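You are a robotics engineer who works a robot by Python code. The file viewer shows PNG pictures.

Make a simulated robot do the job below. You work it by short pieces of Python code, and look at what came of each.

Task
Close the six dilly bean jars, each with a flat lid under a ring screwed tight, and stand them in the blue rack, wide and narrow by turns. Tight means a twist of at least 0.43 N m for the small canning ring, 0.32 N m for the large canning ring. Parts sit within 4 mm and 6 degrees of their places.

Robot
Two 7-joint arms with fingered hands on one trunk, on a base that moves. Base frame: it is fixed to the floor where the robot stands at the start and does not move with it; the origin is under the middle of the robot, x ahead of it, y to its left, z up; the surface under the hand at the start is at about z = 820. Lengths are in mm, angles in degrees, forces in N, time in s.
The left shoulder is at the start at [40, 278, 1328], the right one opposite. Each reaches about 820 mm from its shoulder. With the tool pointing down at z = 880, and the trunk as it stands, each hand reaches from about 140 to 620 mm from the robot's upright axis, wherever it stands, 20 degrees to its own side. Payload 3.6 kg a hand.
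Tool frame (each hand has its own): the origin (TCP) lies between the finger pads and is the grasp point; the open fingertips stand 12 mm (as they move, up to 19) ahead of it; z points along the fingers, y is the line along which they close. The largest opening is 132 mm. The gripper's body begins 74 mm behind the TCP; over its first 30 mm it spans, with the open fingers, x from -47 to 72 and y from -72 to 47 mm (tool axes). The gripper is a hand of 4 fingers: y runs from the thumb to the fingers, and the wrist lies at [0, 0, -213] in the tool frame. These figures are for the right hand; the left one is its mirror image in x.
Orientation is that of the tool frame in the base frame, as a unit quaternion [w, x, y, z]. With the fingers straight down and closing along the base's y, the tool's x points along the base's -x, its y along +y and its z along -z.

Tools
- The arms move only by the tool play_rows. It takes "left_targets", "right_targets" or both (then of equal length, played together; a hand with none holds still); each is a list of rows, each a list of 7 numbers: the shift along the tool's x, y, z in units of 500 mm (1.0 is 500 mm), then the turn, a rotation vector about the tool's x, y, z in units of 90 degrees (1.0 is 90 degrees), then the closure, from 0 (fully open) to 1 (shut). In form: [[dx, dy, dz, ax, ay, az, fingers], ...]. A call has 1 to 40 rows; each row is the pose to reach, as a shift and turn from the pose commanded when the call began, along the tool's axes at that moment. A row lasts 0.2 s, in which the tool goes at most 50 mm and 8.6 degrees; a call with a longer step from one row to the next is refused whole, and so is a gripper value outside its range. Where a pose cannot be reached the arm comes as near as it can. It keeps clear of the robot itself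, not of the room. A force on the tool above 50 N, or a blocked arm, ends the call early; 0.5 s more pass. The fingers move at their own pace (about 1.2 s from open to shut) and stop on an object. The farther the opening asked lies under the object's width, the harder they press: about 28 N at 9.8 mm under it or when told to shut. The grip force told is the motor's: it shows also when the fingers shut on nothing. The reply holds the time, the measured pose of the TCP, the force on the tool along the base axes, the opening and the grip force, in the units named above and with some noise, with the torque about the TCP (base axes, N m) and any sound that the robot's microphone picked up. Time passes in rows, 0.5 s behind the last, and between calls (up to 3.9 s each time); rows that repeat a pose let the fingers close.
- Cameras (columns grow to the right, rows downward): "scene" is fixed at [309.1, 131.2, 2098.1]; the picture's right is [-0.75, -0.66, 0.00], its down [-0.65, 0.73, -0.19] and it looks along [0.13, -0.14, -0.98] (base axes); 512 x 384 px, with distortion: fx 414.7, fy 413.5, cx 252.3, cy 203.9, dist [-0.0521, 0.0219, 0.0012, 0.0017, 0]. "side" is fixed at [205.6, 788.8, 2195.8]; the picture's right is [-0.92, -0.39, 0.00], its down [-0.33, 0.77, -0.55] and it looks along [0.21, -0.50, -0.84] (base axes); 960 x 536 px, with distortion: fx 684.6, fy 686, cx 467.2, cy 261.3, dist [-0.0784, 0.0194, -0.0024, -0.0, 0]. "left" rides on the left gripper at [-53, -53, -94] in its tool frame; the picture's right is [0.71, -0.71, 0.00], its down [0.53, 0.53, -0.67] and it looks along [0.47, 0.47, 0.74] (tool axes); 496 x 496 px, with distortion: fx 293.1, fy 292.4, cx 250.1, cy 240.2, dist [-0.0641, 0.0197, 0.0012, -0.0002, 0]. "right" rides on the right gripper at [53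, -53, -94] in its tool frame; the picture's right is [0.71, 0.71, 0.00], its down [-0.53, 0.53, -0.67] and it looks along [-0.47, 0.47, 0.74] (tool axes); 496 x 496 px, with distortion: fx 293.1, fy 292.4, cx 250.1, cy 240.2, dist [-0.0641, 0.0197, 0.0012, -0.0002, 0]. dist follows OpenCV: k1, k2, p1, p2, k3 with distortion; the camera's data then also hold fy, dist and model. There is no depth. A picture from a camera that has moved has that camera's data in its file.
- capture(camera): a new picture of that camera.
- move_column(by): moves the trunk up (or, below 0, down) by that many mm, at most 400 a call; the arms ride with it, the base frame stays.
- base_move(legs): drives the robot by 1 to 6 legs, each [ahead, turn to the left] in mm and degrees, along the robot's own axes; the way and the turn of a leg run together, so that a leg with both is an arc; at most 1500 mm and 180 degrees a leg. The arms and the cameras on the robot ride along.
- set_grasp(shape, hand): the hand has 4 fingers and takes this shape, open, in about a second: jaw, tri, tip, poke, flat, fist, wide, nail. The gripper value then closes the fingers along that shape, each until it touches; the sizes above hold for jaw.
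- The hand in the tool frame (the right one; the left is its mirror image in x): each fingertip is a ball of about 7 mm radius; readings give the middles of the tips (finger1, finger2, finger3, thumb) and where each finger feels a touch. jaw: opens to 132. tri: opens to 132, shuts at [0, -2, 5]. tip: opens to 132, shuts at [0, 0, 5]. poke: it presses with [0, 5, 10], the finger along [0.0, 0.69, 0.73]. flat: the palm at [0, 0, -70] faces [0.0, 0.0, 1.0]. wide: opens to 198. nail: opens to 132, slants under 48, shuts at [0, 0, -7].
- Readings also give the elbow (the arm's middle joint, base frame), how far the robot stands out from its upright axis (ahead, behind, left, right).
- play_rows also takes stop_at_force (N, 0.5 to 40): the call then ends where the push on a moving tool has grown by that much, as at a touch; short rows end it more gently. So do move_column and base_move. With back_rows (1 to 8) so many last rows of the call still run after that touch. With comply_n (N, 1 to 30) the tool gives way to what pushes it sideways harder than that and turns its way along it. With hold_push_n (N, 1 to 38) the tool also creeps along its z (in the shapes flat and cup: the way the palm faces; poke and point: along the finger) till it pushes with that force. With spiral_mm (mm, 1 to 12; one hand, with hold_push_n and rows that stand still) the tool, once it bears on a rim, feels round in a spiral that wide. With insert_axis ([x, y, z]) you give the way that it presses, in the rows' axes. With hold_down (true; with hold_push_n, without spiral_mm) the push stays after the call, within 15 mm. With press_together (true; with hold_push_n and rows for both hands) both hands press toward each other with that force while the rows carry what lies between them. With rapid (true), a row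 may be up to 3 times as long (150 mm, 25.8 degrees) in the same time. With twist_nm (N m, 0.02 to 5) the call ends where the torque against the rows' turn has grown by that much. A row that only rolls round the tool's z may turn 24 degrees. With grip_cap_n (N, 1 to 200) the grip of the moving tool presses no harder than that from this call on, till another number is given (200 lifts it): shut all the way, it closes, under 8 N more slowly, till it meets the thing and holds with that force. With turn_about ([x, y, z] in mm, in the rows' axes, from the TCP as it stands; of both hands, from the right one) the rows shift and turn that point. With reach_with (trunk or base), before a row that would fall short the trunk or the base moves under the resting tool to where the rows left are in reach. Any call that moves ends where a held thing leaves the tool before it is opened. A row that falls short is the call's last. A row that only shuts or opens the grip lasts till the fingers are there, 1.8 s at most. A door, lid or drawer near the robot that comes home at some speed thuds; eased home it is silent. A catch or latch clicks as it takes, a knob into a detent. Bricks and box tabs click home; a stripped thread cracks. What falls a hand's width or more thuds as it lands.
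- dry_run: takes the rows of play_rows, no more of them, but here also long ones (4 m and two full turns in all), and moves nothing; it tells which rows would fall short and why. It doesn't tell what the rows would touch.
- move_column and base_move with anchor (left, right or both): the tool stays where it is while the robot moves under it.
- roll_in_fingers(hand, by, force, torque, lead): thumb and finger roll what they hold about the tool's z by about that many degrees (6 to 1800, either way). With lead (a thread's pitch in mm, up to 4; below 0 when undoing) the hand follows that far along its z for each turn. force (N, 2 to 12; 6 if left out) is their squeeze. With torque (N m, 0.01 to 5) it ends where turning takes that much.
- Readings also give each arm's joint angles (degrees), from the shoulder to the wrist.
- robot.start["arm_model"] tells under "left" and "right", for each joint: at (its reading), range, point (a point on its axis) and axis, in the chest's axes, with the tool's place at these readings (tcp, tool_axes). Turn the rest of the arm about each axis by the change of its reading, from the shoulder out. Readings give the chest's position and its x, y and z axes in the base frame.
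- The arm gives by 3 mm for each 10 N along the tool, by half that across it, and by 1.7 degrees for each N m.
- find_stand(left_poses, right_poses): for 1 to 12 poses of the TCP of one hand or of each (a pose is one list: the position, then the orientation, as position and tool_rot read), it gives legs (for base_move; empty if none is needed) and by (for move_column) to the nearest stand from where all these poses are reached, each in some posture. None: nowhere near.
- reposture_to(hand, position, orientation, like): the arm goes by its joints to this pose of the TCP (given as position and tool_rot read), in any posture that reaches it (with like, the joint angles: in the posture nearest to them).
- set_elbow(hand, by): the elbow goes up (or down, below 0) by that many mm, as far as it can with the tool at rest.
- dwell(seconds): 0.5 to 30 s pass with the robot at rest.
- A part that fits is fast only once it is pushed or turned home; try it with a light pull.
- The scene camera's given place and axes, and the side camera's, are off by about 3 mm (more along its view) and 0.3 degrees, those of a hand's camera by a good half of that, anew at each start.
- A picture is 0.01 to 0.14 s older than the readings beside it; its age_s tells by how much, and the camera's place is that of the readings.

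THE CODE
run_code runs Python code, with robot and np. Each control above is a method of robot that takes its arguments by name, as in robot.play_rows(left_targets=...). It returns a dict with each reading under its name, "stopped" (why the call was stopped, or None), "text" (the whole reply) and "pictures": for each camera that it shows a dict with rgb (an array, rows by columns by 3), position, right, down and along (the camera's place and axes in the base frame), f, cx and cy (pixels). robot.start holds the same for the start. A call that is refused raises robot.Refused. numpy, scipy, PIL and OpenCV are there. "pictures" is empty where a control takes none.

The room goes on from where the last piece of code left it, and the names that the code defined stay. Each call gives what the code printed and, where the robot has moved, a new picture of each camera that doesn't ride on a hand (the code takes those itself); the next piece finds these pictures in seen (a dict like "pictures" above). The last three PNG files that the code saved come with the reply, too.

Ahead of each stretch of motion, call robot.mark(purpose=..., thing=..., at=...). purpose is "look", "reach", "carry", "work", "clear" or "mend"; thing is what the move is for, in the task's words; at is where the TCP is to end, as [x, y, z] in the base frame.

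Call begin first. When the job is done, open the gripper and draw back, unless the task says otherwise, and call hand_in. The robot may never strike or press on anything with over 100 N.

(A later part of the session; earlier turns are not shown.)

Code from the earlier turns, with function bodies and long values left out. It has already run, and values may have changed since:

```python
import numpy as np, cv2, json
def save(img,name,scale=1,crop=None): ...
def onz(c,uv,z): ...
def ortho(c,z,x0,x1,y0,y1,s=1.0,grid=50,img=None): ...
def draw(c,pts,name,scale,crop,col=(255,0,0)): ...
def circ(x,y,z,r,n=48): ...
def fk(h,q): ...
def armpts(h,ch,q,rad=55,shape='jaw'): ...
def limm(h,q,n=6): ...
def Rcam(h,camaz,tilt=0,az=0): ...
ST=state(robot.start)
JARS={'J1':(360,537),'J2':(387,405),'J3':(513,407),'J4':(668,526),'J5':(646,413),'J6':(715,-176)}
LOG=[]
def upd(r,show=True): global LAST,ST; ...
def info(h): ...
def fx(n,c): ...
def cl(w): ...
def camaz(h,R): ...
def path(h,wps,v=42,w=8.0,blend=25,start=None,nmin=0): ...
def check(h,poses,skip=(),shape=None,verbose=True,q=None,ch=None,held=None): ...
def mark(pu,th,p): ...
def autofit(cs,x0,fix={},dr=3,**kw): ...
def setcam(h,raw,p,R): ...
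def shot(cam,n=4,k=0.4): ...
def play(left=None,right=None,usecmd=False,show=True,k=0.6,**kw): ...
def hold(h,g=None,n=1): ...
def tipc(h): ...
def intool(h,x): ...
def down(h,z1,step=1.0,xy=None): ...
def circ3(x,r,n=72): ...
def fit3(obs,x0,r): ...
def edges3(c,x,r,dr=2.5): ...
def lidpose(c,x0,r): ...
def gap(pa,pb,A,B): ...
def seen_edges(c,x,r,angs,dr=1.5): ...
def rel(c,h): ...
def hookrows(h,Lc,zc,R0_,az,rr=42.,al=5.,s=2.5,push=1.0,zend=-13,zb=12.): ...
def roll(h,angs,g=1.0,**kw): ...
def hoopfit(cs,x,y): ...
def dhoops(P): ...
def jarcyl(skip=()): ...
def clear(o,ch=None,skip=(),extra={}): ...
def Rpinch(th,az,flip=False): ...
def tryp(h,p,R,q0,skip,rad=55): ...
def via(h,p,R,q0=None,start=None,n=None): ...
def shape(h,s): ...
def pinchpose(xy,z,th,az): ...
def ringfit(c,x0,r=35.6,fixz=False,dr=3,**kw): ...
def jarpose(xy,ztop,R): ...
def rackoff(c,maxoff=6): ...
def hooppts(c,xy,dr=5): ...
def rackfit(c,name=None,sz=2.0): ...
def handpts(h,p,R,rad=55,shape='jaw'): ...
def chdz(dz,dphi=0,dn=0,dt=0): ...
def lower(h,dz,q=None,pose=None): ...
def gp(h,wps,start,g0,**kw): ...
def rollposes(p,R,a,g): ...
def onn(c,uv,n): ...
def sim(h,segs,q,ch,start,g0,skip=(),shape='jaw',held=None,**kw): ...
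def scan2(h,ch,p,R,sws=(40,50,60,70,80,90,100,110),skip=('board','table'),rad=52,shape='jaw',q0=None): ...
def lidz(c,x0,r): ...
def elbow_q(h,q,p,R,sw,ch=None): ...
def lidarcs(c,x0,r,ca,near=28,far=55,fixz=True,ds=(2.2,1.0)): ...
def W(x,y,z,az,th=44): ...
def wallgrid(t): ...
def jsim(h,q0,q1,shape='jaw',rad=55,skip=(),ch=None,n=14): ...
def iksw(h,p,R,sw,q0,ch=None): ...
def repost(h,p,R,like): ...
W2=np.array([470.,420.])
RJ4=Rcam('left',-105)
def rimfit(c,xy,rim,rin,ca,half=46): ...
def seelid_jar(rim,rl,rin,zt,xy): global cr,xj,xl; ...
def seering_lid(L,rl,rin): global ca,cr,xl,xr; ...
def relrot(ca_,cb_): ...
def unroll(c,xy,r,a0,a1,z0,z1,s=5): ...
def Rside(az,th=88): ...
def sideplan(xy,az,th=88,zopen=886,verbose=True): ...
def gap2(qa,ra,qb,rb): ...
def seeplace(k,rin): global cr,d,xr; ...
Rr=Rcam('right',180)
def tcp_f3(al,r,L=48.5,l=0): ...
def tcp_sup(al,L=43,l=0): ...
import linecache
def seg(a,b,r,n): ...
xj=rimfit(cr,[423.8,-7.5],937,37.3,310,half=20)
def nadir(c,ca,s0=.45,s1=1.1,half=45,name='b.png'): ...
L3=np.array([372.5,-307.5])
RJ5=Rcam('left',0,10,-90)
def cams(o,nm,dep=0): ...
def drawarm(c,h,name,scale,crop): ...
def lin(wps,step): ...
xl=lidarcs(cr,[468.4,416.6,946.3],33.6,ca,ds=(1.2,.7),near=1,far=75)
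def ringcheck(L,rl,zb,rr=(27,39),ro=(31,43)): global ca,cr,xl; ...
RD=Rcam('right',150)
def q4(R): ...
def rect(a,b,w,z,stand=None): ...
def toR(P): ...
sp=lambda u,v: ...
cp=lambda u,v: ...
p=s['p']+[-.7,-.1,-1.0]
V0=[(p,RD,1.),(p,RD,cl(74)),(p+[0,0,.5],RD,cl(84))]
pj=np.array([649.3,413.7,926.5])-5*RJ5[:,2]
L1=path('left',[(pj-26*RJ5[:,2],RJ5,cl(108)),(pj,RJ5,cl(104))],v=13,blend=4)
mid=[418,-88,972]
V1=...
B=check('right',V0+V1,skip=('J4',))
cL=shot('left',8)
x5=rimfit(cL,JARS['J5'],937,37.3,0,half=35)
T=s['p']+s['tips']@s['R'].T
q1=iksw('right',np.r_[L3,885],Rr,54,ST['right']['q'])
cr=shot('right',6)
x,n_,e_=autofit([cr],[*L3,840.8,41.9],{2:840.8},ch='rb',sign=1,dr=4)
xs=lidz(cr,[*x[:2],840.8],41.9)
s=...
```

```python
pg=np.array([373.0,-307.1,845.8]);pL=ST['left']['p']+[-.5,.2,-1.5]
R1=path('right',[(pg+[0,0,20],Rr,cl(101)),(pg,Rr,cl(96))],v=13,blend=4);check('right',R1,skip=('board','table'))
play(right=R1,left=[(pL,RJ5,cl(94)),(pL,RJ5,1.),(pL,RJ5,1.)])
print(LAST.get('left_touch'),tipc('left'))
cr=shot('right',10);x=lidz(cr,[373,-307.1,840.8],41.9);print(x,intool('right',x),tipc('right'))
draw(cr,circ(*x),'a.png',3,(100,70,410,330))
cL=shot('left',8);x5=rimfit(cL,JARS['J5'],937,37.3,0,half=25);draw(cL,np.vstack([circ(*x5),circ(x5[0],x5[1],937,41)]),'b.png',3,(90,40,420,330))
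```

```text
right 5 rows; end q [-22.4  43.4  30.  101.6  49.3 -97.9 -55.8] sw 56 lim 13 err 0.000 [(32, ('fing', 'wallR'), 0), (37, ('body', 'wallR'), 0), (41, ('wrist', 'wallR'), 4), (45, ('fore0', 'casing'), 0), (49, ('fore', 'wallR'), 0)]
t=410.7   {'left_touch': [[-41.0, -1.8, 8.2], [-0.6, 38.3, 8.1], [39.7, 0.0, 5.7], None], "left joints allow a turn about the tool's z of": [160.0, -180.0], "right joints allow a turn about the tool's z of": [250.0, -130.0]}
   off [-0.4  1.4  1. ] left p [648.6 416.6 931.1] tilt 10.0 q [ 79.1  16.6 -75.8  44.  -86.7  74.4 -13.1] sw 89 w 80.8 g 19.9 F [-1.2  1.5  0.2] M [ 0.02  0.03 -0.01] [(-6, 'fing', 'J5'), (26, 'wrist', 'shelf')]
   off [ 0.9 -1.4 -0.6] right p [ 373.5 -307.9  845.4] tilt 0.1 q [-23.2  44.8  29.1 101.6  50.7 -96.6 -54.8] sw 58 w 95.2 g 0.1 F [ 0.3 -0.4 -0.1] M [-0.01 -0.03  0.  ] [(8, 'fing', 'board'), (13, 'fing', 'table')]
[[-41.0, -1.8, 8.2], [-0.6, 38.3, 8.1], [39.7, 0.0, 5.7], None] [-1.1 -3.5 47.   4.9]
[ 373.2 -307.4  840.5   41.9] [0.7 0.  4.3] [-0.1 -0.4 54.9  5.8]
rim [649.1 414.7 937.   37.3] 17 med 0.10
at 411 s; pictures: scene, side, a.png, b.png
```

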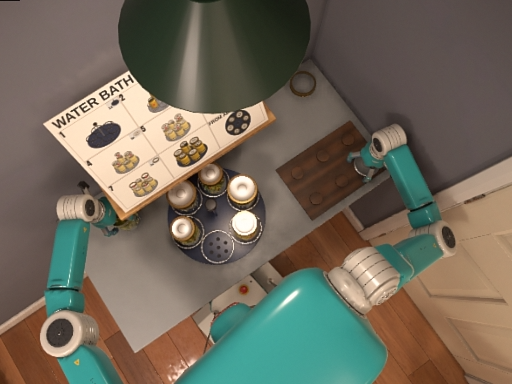

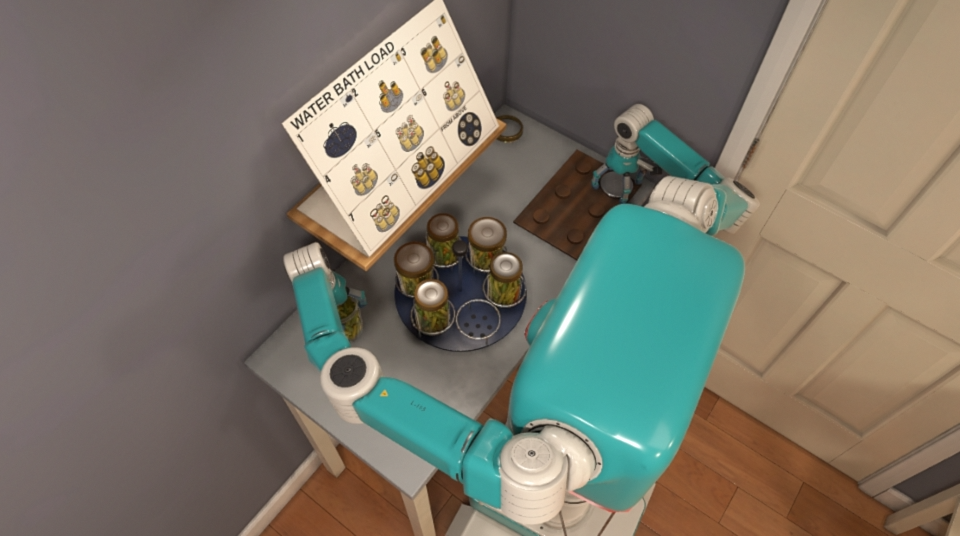

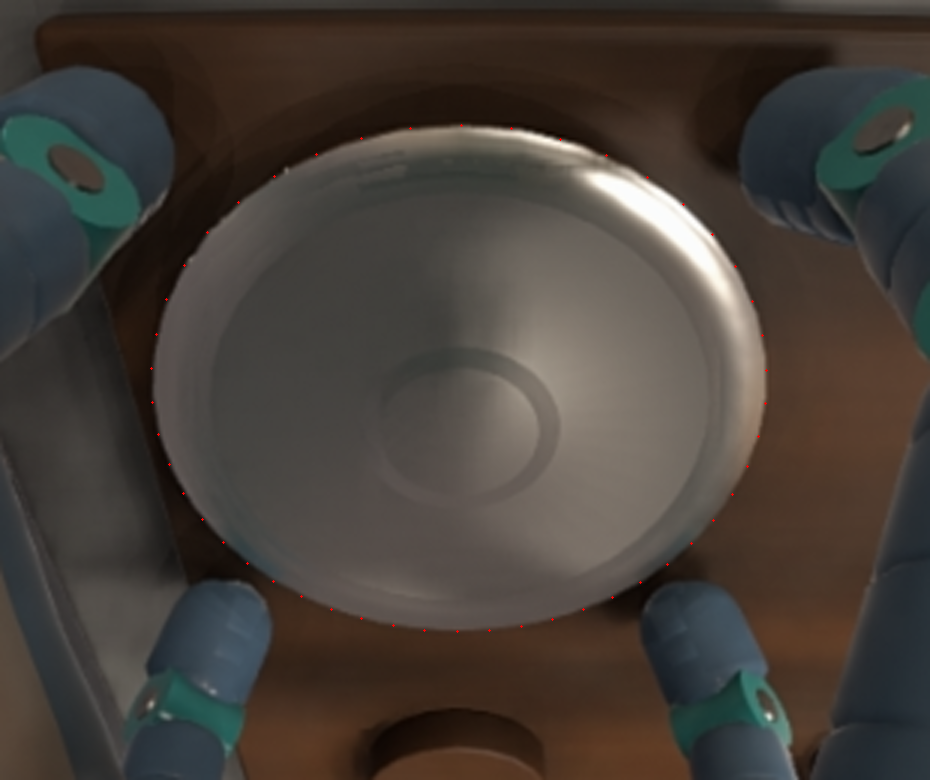

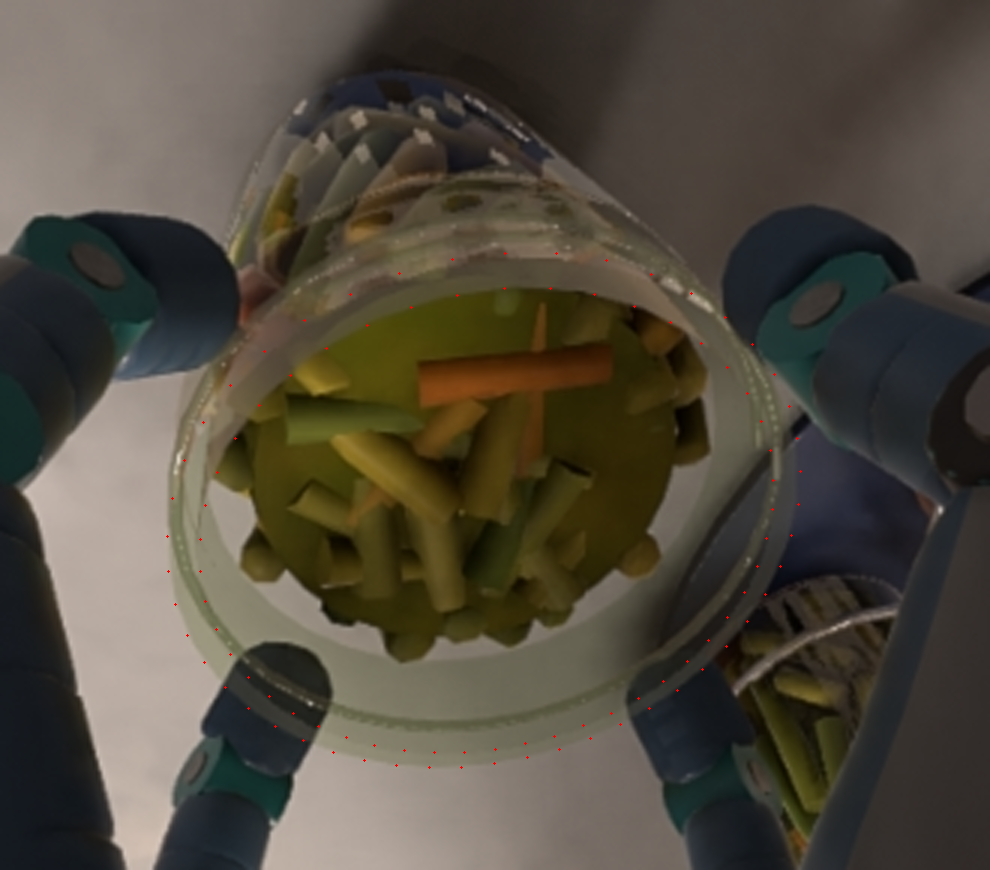

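```python
pg=ST['right']['p'].copy();Rg=ST['right']['R']
play(right=[(pg,Rg,cl(88)),(pg,Rg,1.),(pg,Rg,1.)],grip_cap_n=5)
cr=shot('right',10);x=lidz(cr,[373.2,-307.4,840.5],41.9);print(x,intool('right',x),tipc('right'),ST['right']['tips'].tolist())
E=edges3(cr,np.r_[x[:3],.01,0],41.9,1.0);print(fit3([(cr,E)],np.r_[x[:3],.5,0],41.9))
draw(cr,circ(*x),'a.png',3,(100,70,410,330));info('left');print(ST['left']['tips'])
cL=shot('left',8);x5=rimfit(cL,JARS['J5'],937,37.3,0,half=25);draw(cL,np.vstack([circ(*x5),circ(x5[0],x5[1],937,41)]),'b.png',3,(90,40,420,330))
```

```text
t=412.2   {'left_mean force': [-0.43, 0.68, 0.02], 'left_touch': [[-40.7, -0.1, 6.1], [-0.8, 37.6, 5.9], [38.8, 0.3, 5.0], [-0.2, -42.8, 5.4]], 'right_mean force': [0.09, -0.12, -0.32], 'right_touch': [[40.6, -0.3, 5.4], [0.7, 40.7, 4.8], [-40.8, -1.5, 5.1], [-0.6, -42.9, 4.8]], "right joints allow a turn about the tool's z of": [250.0, -130.0]}
   off [ 0.  -0.5  0.7] right p [ 373.7 -308.2  845.1] tilt 0.1 q [-23.2  44.8  29.1 101.6  50.8 -96.6 -54.8] sw 58 w 79.5 g 4.5 F [0.  1.1 0.4] M [-0.01 -0.   -0.01] [(8, 'fing', 'board'), (13, 'fing', 'table')]
[ 372.6 -309.2  840.3   41.9] [ 0.  -1.6  4.3] [ 0.  -1.2 45.9  5. ] [[45.9, 0.5, 5.3], [-0.4, 44.6, 4.7], [-45.9, 0.2, 5.0], [0.2, -47.0, 5.2]]
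(array([ 372.6, -309.2,  840.2,   -0.3,  -32.9]), np.float64(1.5426706547622093))
left p [648.7 416.6 931.1] tilt 10.0 q [ 79.3  16.5 -76.1  44.  -86.9  74.5 -12.8] sw 89 w 74.0 g 28.1 F [-0.5  0.9  0.4] M [ 0.3  -0.03  0.04] [(-9, 'fing', 'J5'), (24, 'wrist', 'shelf')]
[[-44.2   0.2   5. ]
 [  0.4  40.7   4.7]
 [ 42.7   0.4   4.6]
 [  0.4 -46.3   5.4]]
rim [648.6 415.2 937.   37.3] 17 med 0.10
at 412 s; pictures: scene, side, a.png, b.png
```

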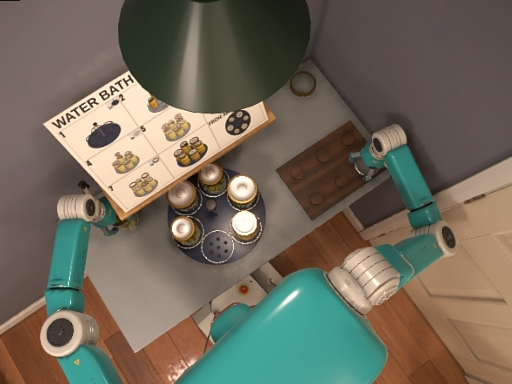

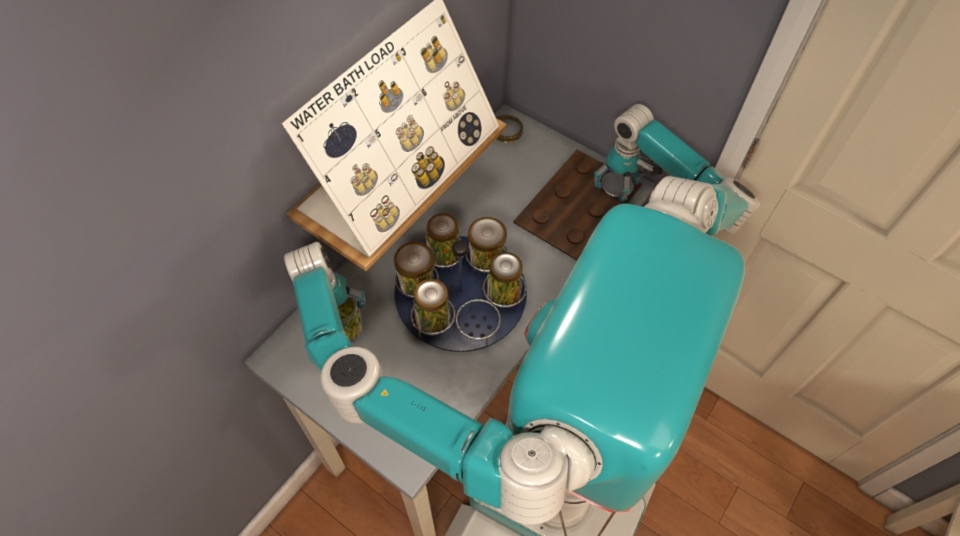

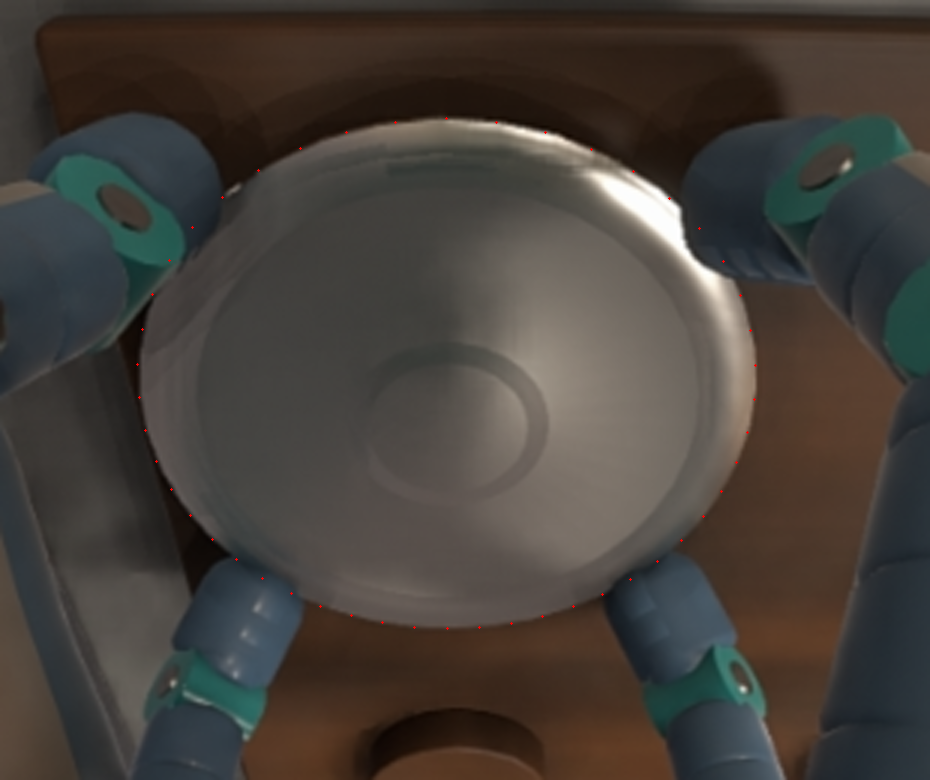

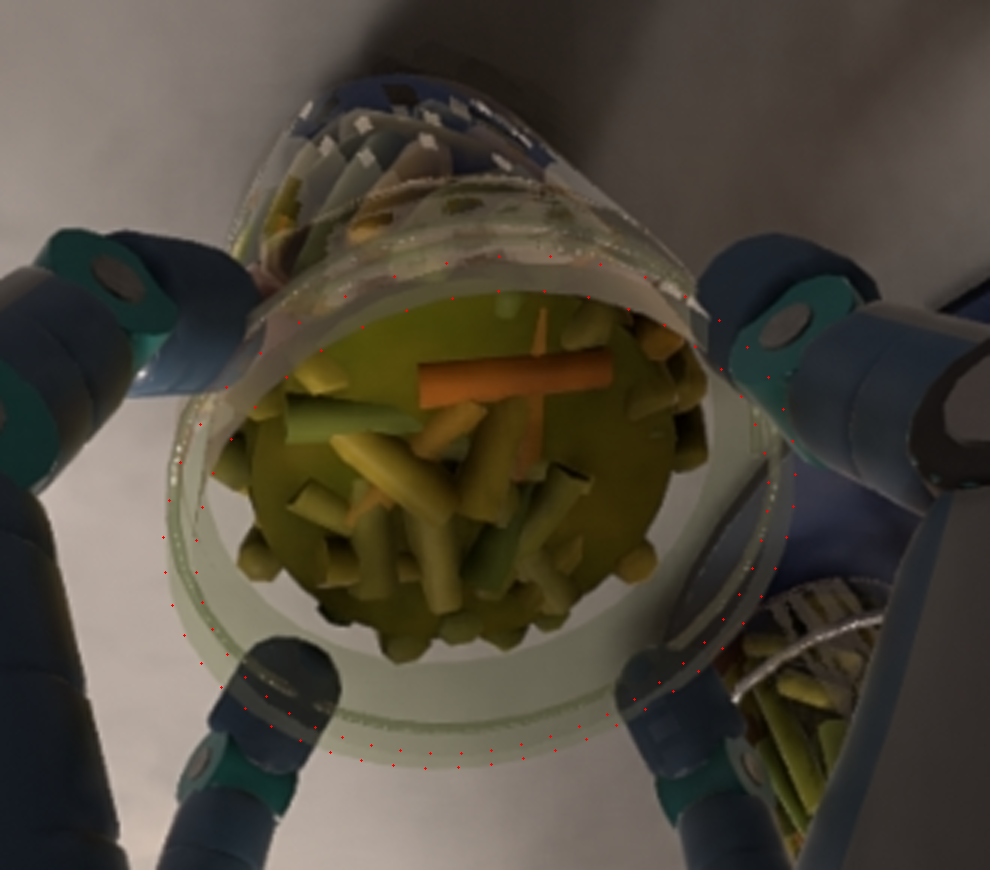

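```python
p=ST['right']['p'].copy();pL=ST['left']['p'].copy()
mark('carry','dilly bean jar',np.r_[W2,pL[2]])
play(left=[(pL+[0,k*.15,k],RJ5,1.) for k in(4,9,14,18)],right=[(p+[0,0,k],Rr,1.) for k in(2,5,8,10)])
cr=shot('right',10);x=lidz(cr,ST['right']['p']+[-1,-1,-4.3],41.9);print(x,intool('right',x),tipc('right'))
E=edges3(cr,np.r_[x[:3],.01,0],41.9,1.0);print(fit3([(cr,E)],np.r_[x[:3],.5,0],41.9))
cL0=cL;cL=shot('left',8);save(np.hstack([cL0['rgb'][40:330,130:380],cL['rgb'][40:330,130:380]]),'b.png',2.4)
x5=rimfit(cL,np.array(x5[:2])+[0,2.7],955,37.3,0,half=25);print(intool('left',x5))
```

```text
t=413.5   {'left_touch': [[-41.0, 0.4, 5.7], [-1.5, 36.9, 4.8], [39.1, -0.1, 4.9], [-0.1, -43.4, 5.1]], 'right_touch': [[41.3, 0.1, 4.6], [1.1, 39.2, 5.4], [-40.8, -0.8, 6.0], [-1.3, -42.9, 4.6]], "left joints allow a turn about the tool's z of": [160.0, -180.0], "right joints allow a turn about the tool's z of": [240.0, -130.0]}
   off [ 0.8 -0.8 -1.8] left p [649.2 418.5 948.2] tilt 10.0 q [ 80.2  18.3 -75.4  46.5 -86.3  75.6 -11.9] sw 89 w 74.0 g 27.8 F [-0.3  0.1 -7.6] M [ 0.03  0.04 -0.01] [(-5, 'fing', 'J5'), (28, 'body', 'shelf')]
   off [0.6 0.8 1.2] right p [ 374.2 -307.6  855.3] tilt 0.2 q [-23.3  45.6  30.  102.5  51.8 -98.3 -53.9] sw 58 w 79.4 g 4.7 F [-0.3 -0.2 -0.7] M [ 0.03 -0.    0.  ] [(18, 'fing', 'board'), (23, 'fing', 'table')]
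[ 373.  -308.1  850.4   41.9] [ 0.1 -1.5  4.6] [ 0.  -1.2 45.9  5. ]
(array([ 373. , -308.1,  850.4,    0.1,  -99.7]), np.float64(1.4463858798799896))
rim [649.8 418.2 955.   37.3] 17 med 0.10
[ 0.8 -1.5 -6.6]
at 413 s; pictures: scene, side, b.png
```

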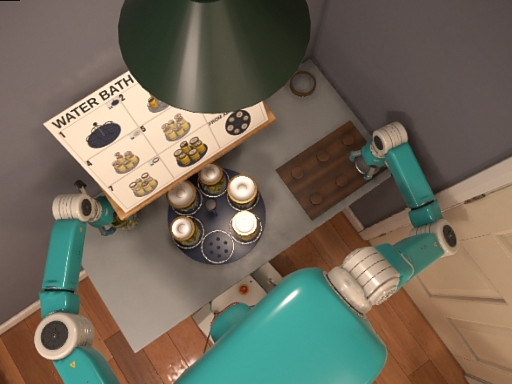

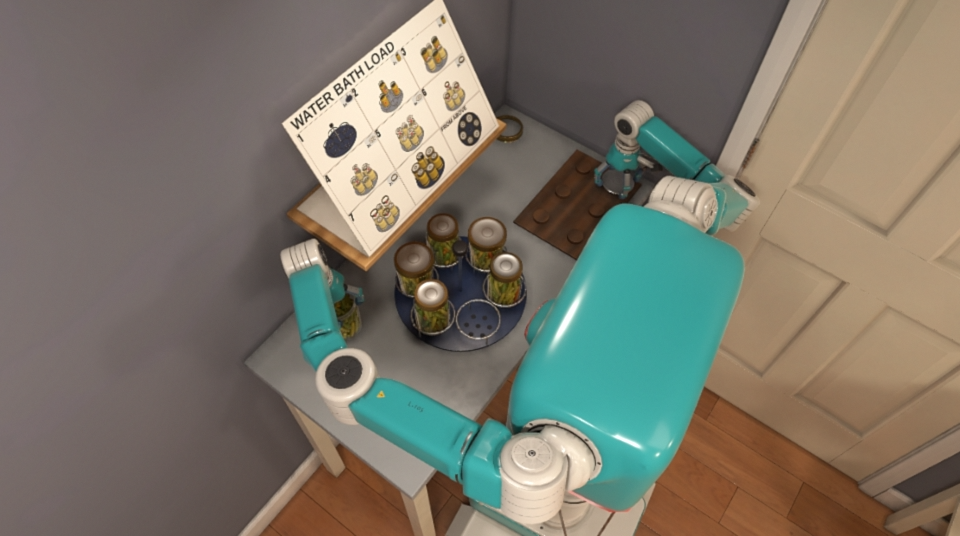

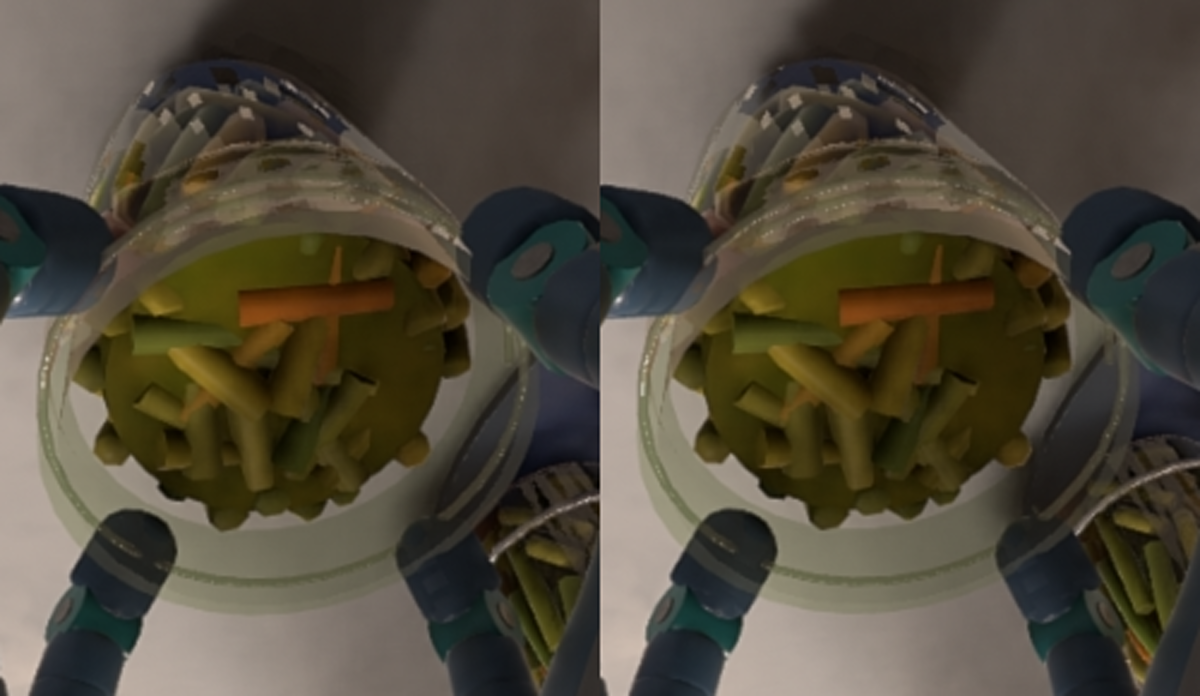

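```python
pL1=ST['left']['p'].copy()
LA=path('left',[([560,428,pL1[2]+2],RJ5,1.),(np.r_[W2+[0,2],pL1[2]+1],RJ5,1.),(np.r_[W2+[0,2],pL[2]+5],RJ5,1.)],v=19,blend=8)
A=check('left',[(a,b,cl(76)) for a,b,c in LA],skip=('J5',),held=(44,-109,4))
play(left=LA)
play(left=down('left',pL[2]-4,1.3),stop_at_force=6)
cL=shot('left',8);x5=rimfit(cL,ST['left']['p'][:2]+[0,-1],937,37.3,0,half=25);print(intool('left',x5))
draw(cL,np.vstack([circ(*x5),circ(x5[0],x5[1],937,41)]),'b.png',2,(0,0,496,496))
cr=shot('right',10);x=lidz(cr,ST['right']['p']+[-1,-1,-4.3],41.9);print(x,intool('right',x),tipc('right'))
E=edges3(cr,np.r_[x[:3],.01,0],41.9,1.0);print(fit3([(cr,E)],np.r_[x[:3],.5,0],41.9))
```

```text
left 12 rows; end q [ 73.   41.2 -80.5 106.3 -98.5  70.   26. ] sw 92 lim 38 err 0.000 [(29, ('body', 'shelf'), 0), (33, ('wrist', 'shelf'), 0), (40, ('cam', 'wallB'), 0), (46, ('body', 'chart'), 0), (47, ('wrist', 'chart'), 0)]
t=416.4   {'left_touch': [[-41.4, 0.4, 5.7], [-0.6, 37.1, 5.0], [38.4, -0.2, 4.1], [-0.4, -43.2, 4.9]], 'right_touch': [[40.7, -0.9, 4.9], [0.8, 39.7, 4.6], [-41.9, -0.7, 5.0], [-1.2, -42.3, 5.1]], "left joints allow a turn about the tool's z of": [200.0, -150.0]}
   off [-2.5  0.6 -0.6] left p [468.5 422.4 935.9] tilt 10.0 q [ 72.8  41.4 -80.2 107.  -98.7  70.3  26.5] sw 92 w 73.9 g 27.8 F [-1.1  0.4 -6.1] M [0.01 0.   0.03] [(63, 'fing', 'J1'), (73, 'cam', 'shelf')]
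t=418.2 STOP: stopped in row 6 (left hand): the force on the tool changed by as much as was asked; the commanded pose now lies on the row's line, as far along as the tool got {'left_touch': [[-41.1, 0.1, 6.0], [0.0, 37.8, 4.5], [38.4, 0.4, 3.5], [0.3, -43.1, 5.4]], 'right_touch': [[41.1, -1.0, 5.5], [1.3, 40.4, 4.6], [-40.8, -1.6, 4.8], [-1.3, -42.2, 4.5]], "left joints allow a turn about the tool's z of": [200.0, -150.0], 'stopped in row 6 (left hand)': "the force on the tool changed by as much as was asked; the commanded pose now lies on the row's line, as far along as the tool got"}
   off [ 1.  -1.1  2.8] left p [469.5 421.3 930.9] tilt 10.0 q [ 72.5  41.1 -80.4 106.3 -99.   70.1  26.1] sw 92 w 73.9 g 28.4 F [-0.6 -1.  -3.5] M [0.14 0.02 0.04] [(63, 'fing', 'J1'), (75, 'cam', 'shelf')]
rim [470.  420.8 937.   37.3] 17 med 0.10
[ 1.2 -1.4 -5.3]
[ 372.8 -308.2  850.6   41.9] [ 0.  -1.   4.6] [ 0.  -1.  46.   5.2]
(array([ 372.8, -308.2,  850.6,    0.2,  -87.9]), np.float64(1.5245144858629625))
at 418 s; pictures: scene, side, b.png
```

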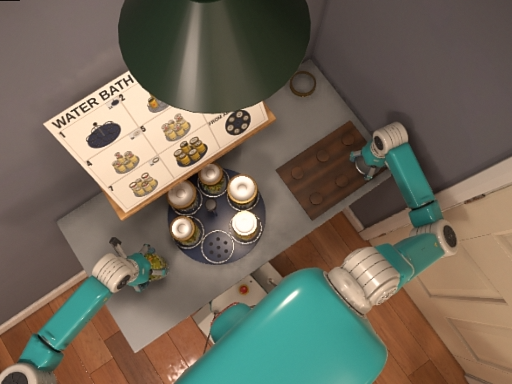

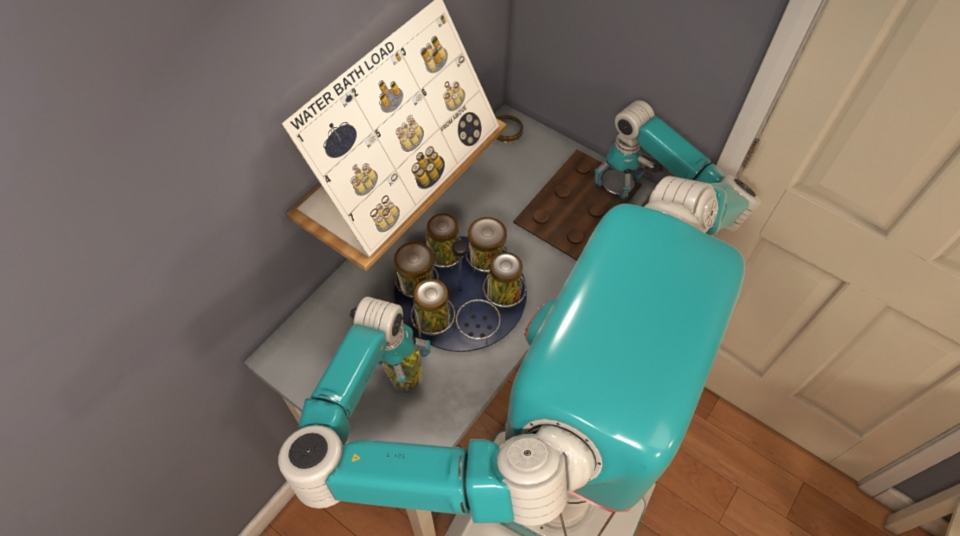

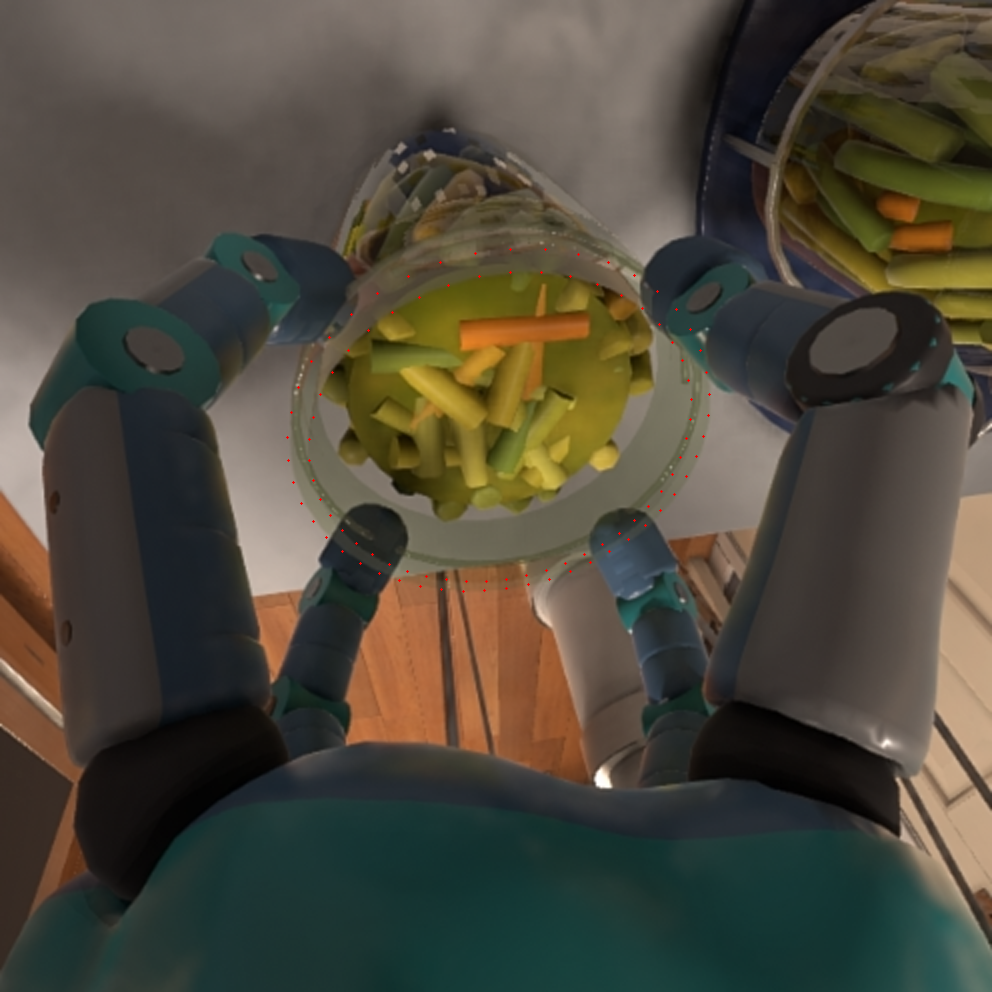

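```python
JARS['J5']=(469.5,420.6)
print(onz(cL,np.array([[0,490],[45,580],[0,660],[60,725],[0,720],[85,830],[20,930]])/2.,0).round())
cc_=setcam('left',cL['raw'],np.array([665,526.5,1000.3]),RJ4);cc_=fx('left',cc_)
print(onz(cc_,np.array([[560,500],[790,455],[560,480],[700,325],[990,260],[990,410]])/2.,0).round())
cC=shot('scene',4);cS=shot('side',4)
save(np.hstack([ortho(c,0,-300,900,300,1500,.55,grid=100) for c in(cC,cS)]),'a.png')
pL=ST['left']['p']+[0,0,-.8]
LB=[(pL,RJ5,1.),(pL,RJ5,cl(86)),(pL,RJ5,cl(104))]
for pk in([470,620,1020],[540,620,1010],[600,590,1010]):
    Rk=Rcam('left',20,5,-90)
    LB2=gp('left',[(pL-55*RJ5[:,2],RJ5,None),(pk,Rk,None)],LB[-1][:2],cl(104),blend=10,v=34)
    A=check('left',LB+LB2,skip=('J5',));ch2=chdz(0,24,24,15)
    print(pk,(ST['ch'][0]+fk('left',A[-1][0])[2]@ST['ch'][1].T)[[3,5]].round().tolist(),(ch2[0]+fk('left',A[-1][0])[2]@ch2[1].T)[[3,5]].round().tolist())
    o=armpts('left',ST['ch'],A[-1][0],59);X=np.vstack(list(o.values()));m=(X[:,2]>900)&(X[:,2]<1100);print('to screw axis',(np.hypot(X[m,0]-470,X[m,1]-420)-X[m,3]).min())
```

```text
[[ -248.  1304.     0.]
 [ -532.  1354.     0.]
 [ -818.  1613.    -0.]
 [-1186.  1637.     0.]
 [-1110.  1772.     0.]
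 [-2000.  1939.     0.]
 [-3107.  2768.     0.]]
[[ 763. 1508.    0.]
 [ 187. 1504.    0.]
 [ 750. 1440.    0.]
 [ 390. 1095.    0.]
 [-170. 1091.    0.]
 [-272. 1483.    0.]]
left 12 rows; end q [ 73.6  71.4 -74.3 111.  -85.1  77.5  21. ] sw 98 lim 31 err 0.000 [(53, ('fing', 'J1'), 2), (57, ('cam', 'shelf'), 4), (78, ('fing', 'hoops'), 2), (80, ('wrist', 'shelf'), 0), (81, ('body', 'shelf'), 4)]
[470, 620, 1020] [[253.0, 825.0, 1276.0], [470.0, 639.0, 1232.0]] [[40.0, 859.0, 1276.0], [314.0, 777.0, 1232.0]]
to screw axis 141.23555806222637
left 12 rows; end q [ 75.5  60.9 -75.1  92.5 -84.8  79.1  12.8] sw 97 lim 35 err 0.000 [(53, ('fing', 'J1'), 2), (57, ('cam', 'shelf'), 4), (78, ('fing', 'hoops'), 2), (80, ('body', 'shelf'), 4), (80, ('wrist', 'shelf'), 0)]
[540, 620, 1010] [[298.0, 793.0, 1260.0], [540.0, 639.0, 1222.0]] [[94.0, 848.0, 1260.0], [378.0, 805.0, 1222.0]]
to screw axis 145.8961971756808
left 13 rows; end q [ 79.   48.5 -75.5  74.7 -84.6  81.3   7.9] sw 95 lim 34 err 0.000 [(53, ('fing', 'J1'), 2), (57, ('cam', 'shelf'), 4), (76, ('body', 'shelf'), 5), (78, ('fing', 'hoops'), 2), (80, ('wrist', 'shelf'), 0)]
[600, 590, 1010] [[345.0, 742.0, 1252.0], [600.0, 609.0, 1222.0]] [[157.0, 820.0, 1252.0], [445.0, 802.0, 1222.0]]
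to screw axis 149.52416493903235
at 418 s; pictures: a.png
```

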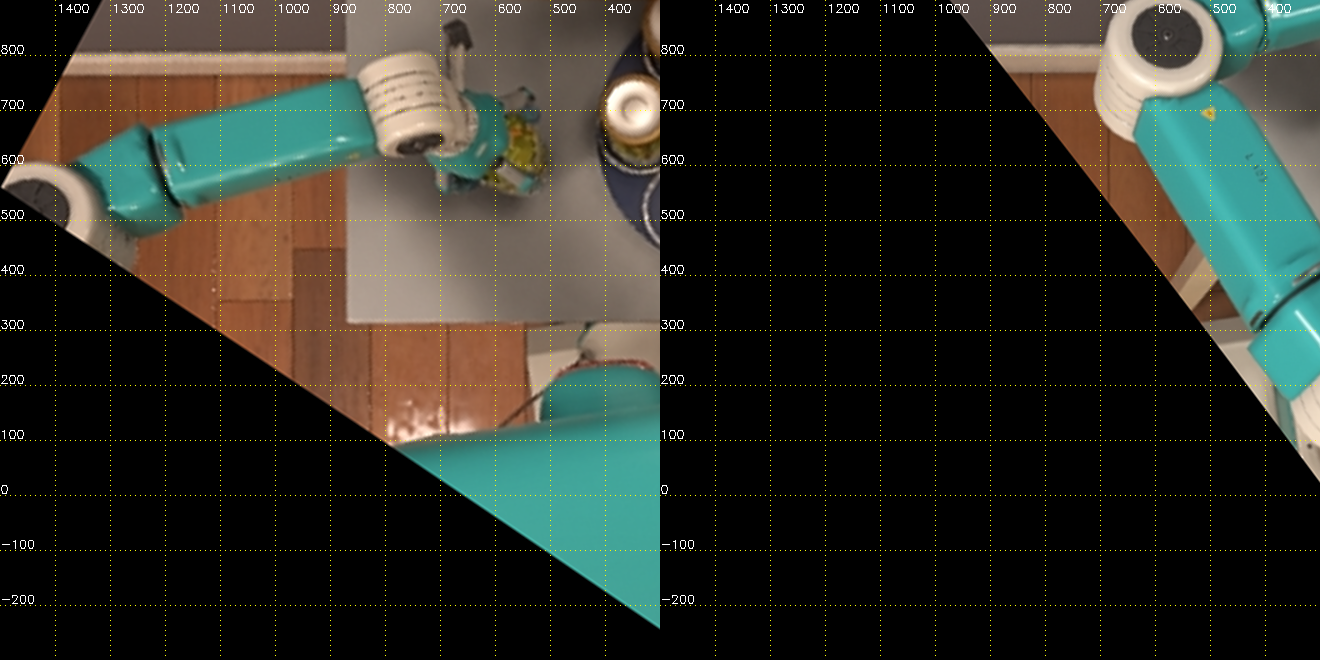

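```python
import inspect
pL=ST['left']['p']+[0,0,-.8]
LB=[(pL,RJ5,1.),(pL,RJ5,cl(86)),(pL,RJ5,cl(104))]
pk=np.array([560,610,1010.])
LB2=LB+gp('left',[(pL-55*RJ5[:,2],RJ5,None),(pk,Rcam('left',20,5,-90),None)],LB[-1][:2],cl(104),blend=10,v=34)
A=check('left',LB2,skip=('J5',))
p0=ST['right']['p']
J=np.array(JARS['J5'])
RB=path('right',[(p0+[0,0,40],None,None),([430,-160,930],Rcam('right',186),None),([422,-20,980],Rcam('right',195),None),([414,50,986],Rcam('right',200),None),([402,175,988],Rcam('right',208),None),([420,325,995],Rcam('right',218),None),([J[0],J[1],983],Rcam('right',225),None)],v=32,blend=20)
B=check('right',RB,held=(42,-8,-2))
print(len(LB2),len(RB),gap(None,None,A,B))
```

```text
left 12 rows; end q [ 76.6  56.9 -75.3  87.  -84.8  79.9  11.5] sw 96 lim 35 err 0.000 [(53, ('fing', 'J1'), 2), (57, ('cam', 'shelf'), 4), (78, ('fing', 'hoops'), 2), (80, ('body', 'shelf'), 4), (80, ('wrist', 'shelf'), 0)]
right 27 rows; end q [  73.6    0.4  -59.4   74.3   64.9 -100.7   -1. ] sw 64 lim 1 err 0.000 [(16, ('fing', 'J4'), 14), (20, ('held', 'J4'), 13), (29, ('fing', 'J5'), 26), (29, ('held', 'J1'), 20), (30, ('fing', 'board'), 0)]
12 27 84
at 418 s; pictures: none, as the robot has not moved
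```

```python
print([(j['range']) for j in robot.start['arm_model']['right']['joints']] if 'joints' in robot.start['arm_model']['right'] else robot.start['arm_model']['right'].keys())
for (q,e),(p,R,g) in list(zip(B,RB))[::2]: print(np.round(p),np.round(q),round(limm('right',q,7)))
# earlier real postures at W2
for s in LOG:
    pass
seenq=[(np.round(s['right']['p']),np.round(s['right']['q']),round(camaz('right',s['right']['R'])),np.round(s['stand'],0)) for s in LOG if np.linalg.norm(s['right']['p'][:2]-J)<25]
for x in seenq[-40::2]: print(x)
```

```text
dict_keys(['at', 'range', 'point', 'axis', 'slides', 'tcp', 'tool_axes'])
[ 374. -307.  869.] [ -23.   46.   31.  104.   53. -100.  -53.] 15
[ 389. -268.  904.] [ -21.   48.   30.  112.   55. -107.  -46.] 8
[ 410. -211.  918.] [ -15.   47.   24.  119.   54. -112.  -38.] 3
[ 428. -154.  933.] [  -9.   52.   14.  124.   59. -111.  -26.] 4
[426. -95. 953.] [  -3.   57.    4.  131.   64. -111.  -13.] 4
[423. -36. 974.] [   9.   60.   -9.  137.   70. -111.   -0.] 4
[417.  25. 984.] [  24.   59.  -24.  140.   72. -111.   11.] 4
[410.  87. 987.] [  36.   50.  -37.  139.   71. -114.   19.] 1
[405. 149. 988.] [  46.   41.  -48.  135.   71. -113.   26.] 2
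[406. 211. 990.] [  53.   31.  -53.  127.   69. -113.   26.] 2
[414. 272. 993.] [  59.   21.  -56.  117.   68. -112.   23.] 3
[426. 333. 993.] [  64.   13.  -58.  103.   67. -109.   17.] 6
[453. 389. 987.] [  70.    5.  -59.   86.   65. -104.    6.] 11
[470. 421. 983.] [  74.    0.  -59.   74.   65. -101.   -1.] 14
(array([473., 418., 993.]), array([ 82.,   5., -67.,  76.,  76., -95.,   2.]), -135, array([ 90., 276.,   8., -78.]))
(array([471., 418., 976.]), array([ 80.,   4., -68.,  75.,  75., -94.,   2.]), -135, array([ 90., 276.,   8., -78.]))
(array([472., 417., 960.]), array([  83.,    6.,  -74.,   75.,   80.,  -87., -158.]), 25, array([ 90., 276.,   8., -77.]))
(array([469., 419., 957.]), array([  83.,    5.,  -74.,   74.,   79.,  -87., -157.]), 25, array([ 90., 276.,   8., -77.]))
(array([470., 419., 944.]), array([  59.,   -9.,  -45.,   72.,   40., -110.,  115.]), 98, array([ 90., 276.,   8., -76.]))
(array([468., 420., 942.]), array([  59.,   -9.,  -45.,   72.,   40., -110.,  122.]), 91, array([ 90., 276.,   8., -81.]))
(array([469., 420., 944.]), array([  59.,   -9.,  -44.,   73.,   40., -111.,  122.]), 90, array([ 90., 276.,   8., -80.]))
(array([469., 420., 952.]), array([  62.,   -7.,  -48.,   73.,   46., -109.,  126.]), 90, array([ 90., 276.,   8., -78.]))
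(array([469., 419., 952.]), array([  67.,   -3.,  -55.,   74.,   56., -104.,  135.]), 86, array([ 90., 276.,   8., -79.]))
(array([468., 419., 954.]), array([ 79.,   4., -72.,  74.,  75., -90.,   2.]), -135, array([ 90., 276.,   8., -74.]))
(array([469., 418., 974.]), array([ 81.,   5., -70.,  76.,  76., -92.,   3.]), -135, array([ 90., 276.,   8., -74.]))
(array([469., 419., 964.]), array([  82.,    5.,  -74.,   75.,   78.,  -88., -157.]), 25, array([ 90., 276.,   8., -73.]))
(array([469., 416., 950.]), array([  81.,    5.,  -74.,   75.,   78.,  -87., -158.]), 25, array([ 90., 276.,   8., -73.]))
(array([469., 417., 943.]), array([  58.,   -9.,  -45.,   73.,   39., -110.,  122.]), 89, array([ 90., 276.,   8., -74.]))
at 418 s; pictures: none, as the robot has not moved
```

```python
mark('carry','large flat lid',[J[0],J[1],983])
play(left=LB2,right=RB)
seelid_jar(937,41.9,37.3,4.6,JARS['J5'])
```

```text
t=424.2   {'right_touch': [[40.7, -1.0, 4.4], [0.9, 40.3, 5.0], [-40.8, 0.7, 5.1], [-1.1, -41.9, 4.7]], "left joints allow a turn about the tool's z of": [180.0, -160.0], "right joints allow a turn about the tool's z of": [180.0, -170.0]}
   off [-0.3 -3.  -0.2] left p [ 559.8  608.2 1009.9] tilt 5.1 q [ 76.5  56.9 -75.   87.5 -84.8  79.8  11.7] sw 96 w 103.9 g 0.0 F [ 0.1  0.1 -0.8] M [ 0.    0.02 -0.01] [(118, 'fing', 'J5'), (128, 'cam', 'wallB')]
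   off [ 1.5 -0.1 -1.1] right p [470.4 420.6 982.3] tilt 0.1 q [ 80.1   3.6 -68.   74.2  74.8 -93.2   1.8] sw 77 w 78.6 g 4.9 F [0.3 0.1 0.2] M [-0.02 -0.    0.02] [(29, 'fing', 'J5'), (57, 'fing', 'J1')]
lid [470.5 420.2 977.5  41.9] [-0.1 -0.2  4.9]
rim [471.6 418.4 937.   37.3] 31 med 0.10
at 424 s; pictures: scene, side, a.png, b.png
```

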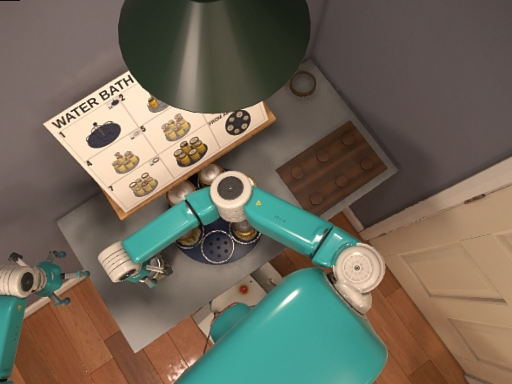

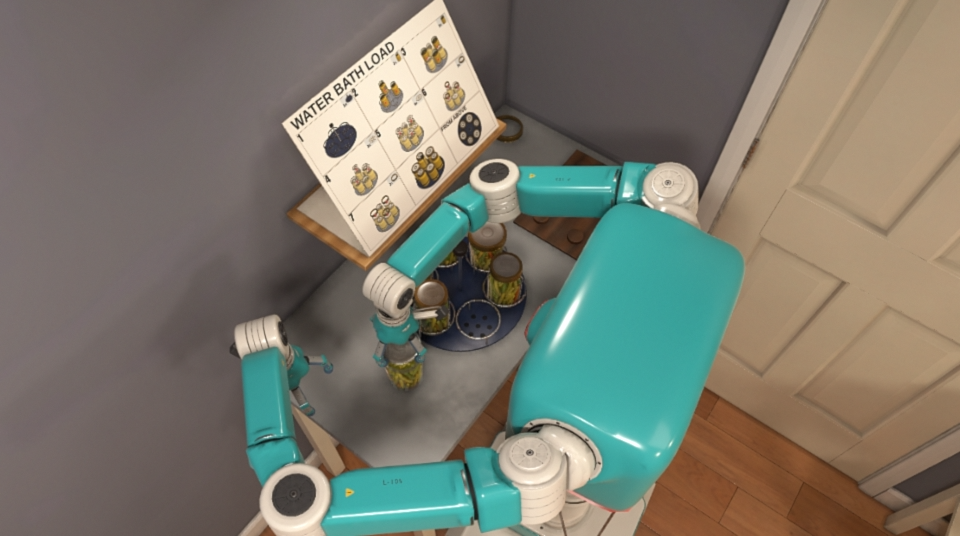

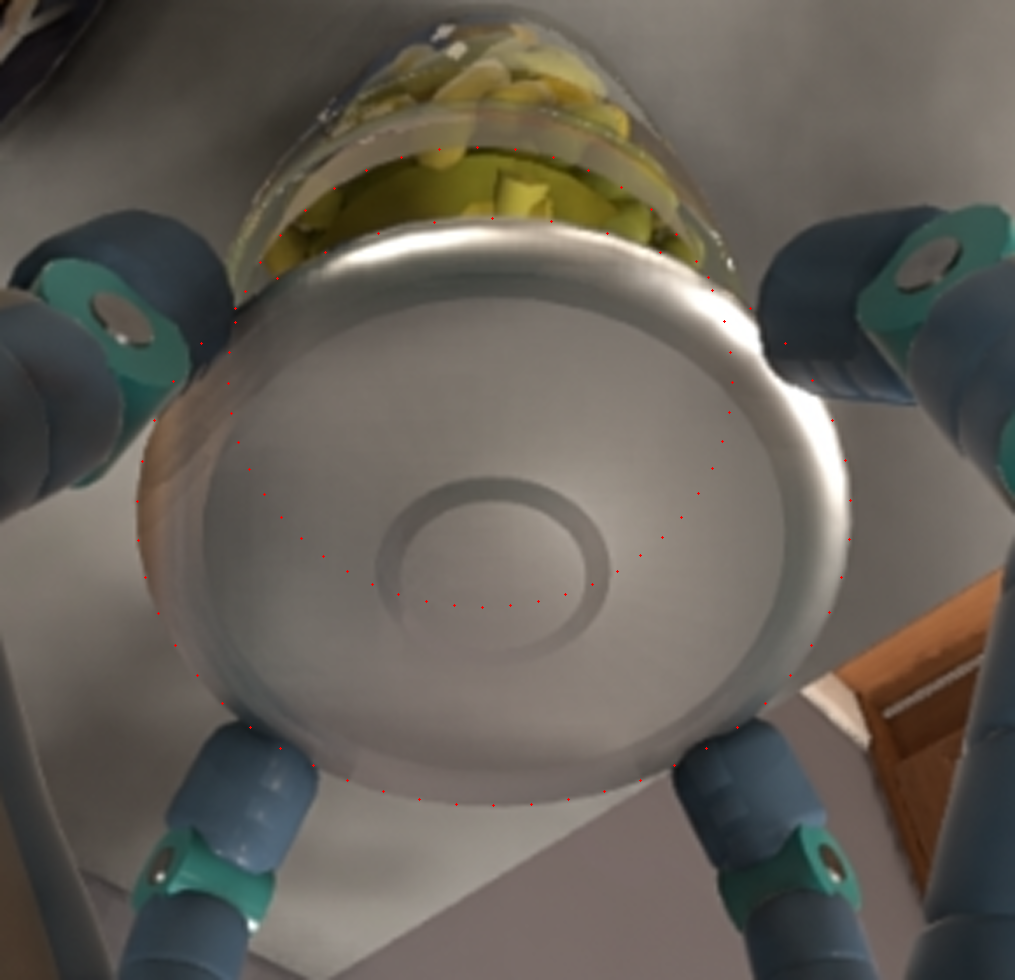

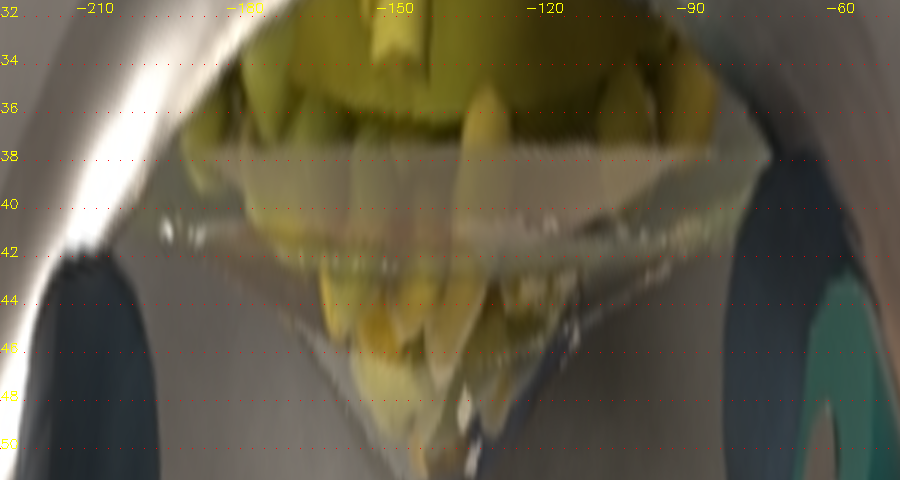

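```python
JARS['J5']=(xj[0],xj[1])
off=ST['right']['p']-xl[:3]
tg=np.r_[xj[:2]+off[:2],939.2+off[2]+4]
print(off,tg)
Rj=Rcam('right',225)
mark('carry','large flat lid',tg)
play(right=path('right',[(tg,Rj,None)],v=14)+[(tg,Rj,1.)])
cr=shot('right',10);ca=camaz('right',ST['right']['R'])
xl=lidz(cr,ST['right']['p']+[0,0,-4.9],41.9);print('lid',xl,intool('right',xl))
draw(cr,np.vstack([circ(*xl),circ(*xj)]),'a.png',3.5,(110,50,400,330))
_=nadir(cr,ca)
```

```text
[-0.1  0.3  4.9] [471.5 418.7 948.1]
t=425.7   {'right_touch': [[40.4, -1.0, 5.1], [0.9, 40.2, 5.3], [-41.3, 0.8, 5.5], [-0.7, -42.5, 5.0]], "right joints allow a turn about the tool's z of": [180.0, -170.0]}
   off [ 2.3 -0.7 -1. ] right p [472.9 418.3 947.5] tilt 0.2 q [ 77.    2.9 -70.5  72.5  72.3 -90.3   0.5] sw 76 w 78.6 g 4.7 F [-0.2 -0.1 -0.3] M [-0.02 -0.    0.02] [(-4, 'fing', 'J5'), (45, 'fing', 'J1')]
lid [472.8 418.4 942.5  41.9] [-0.2  0.1  5.2]
at 426 s; pictures: scene, side, a.png, b.png
```

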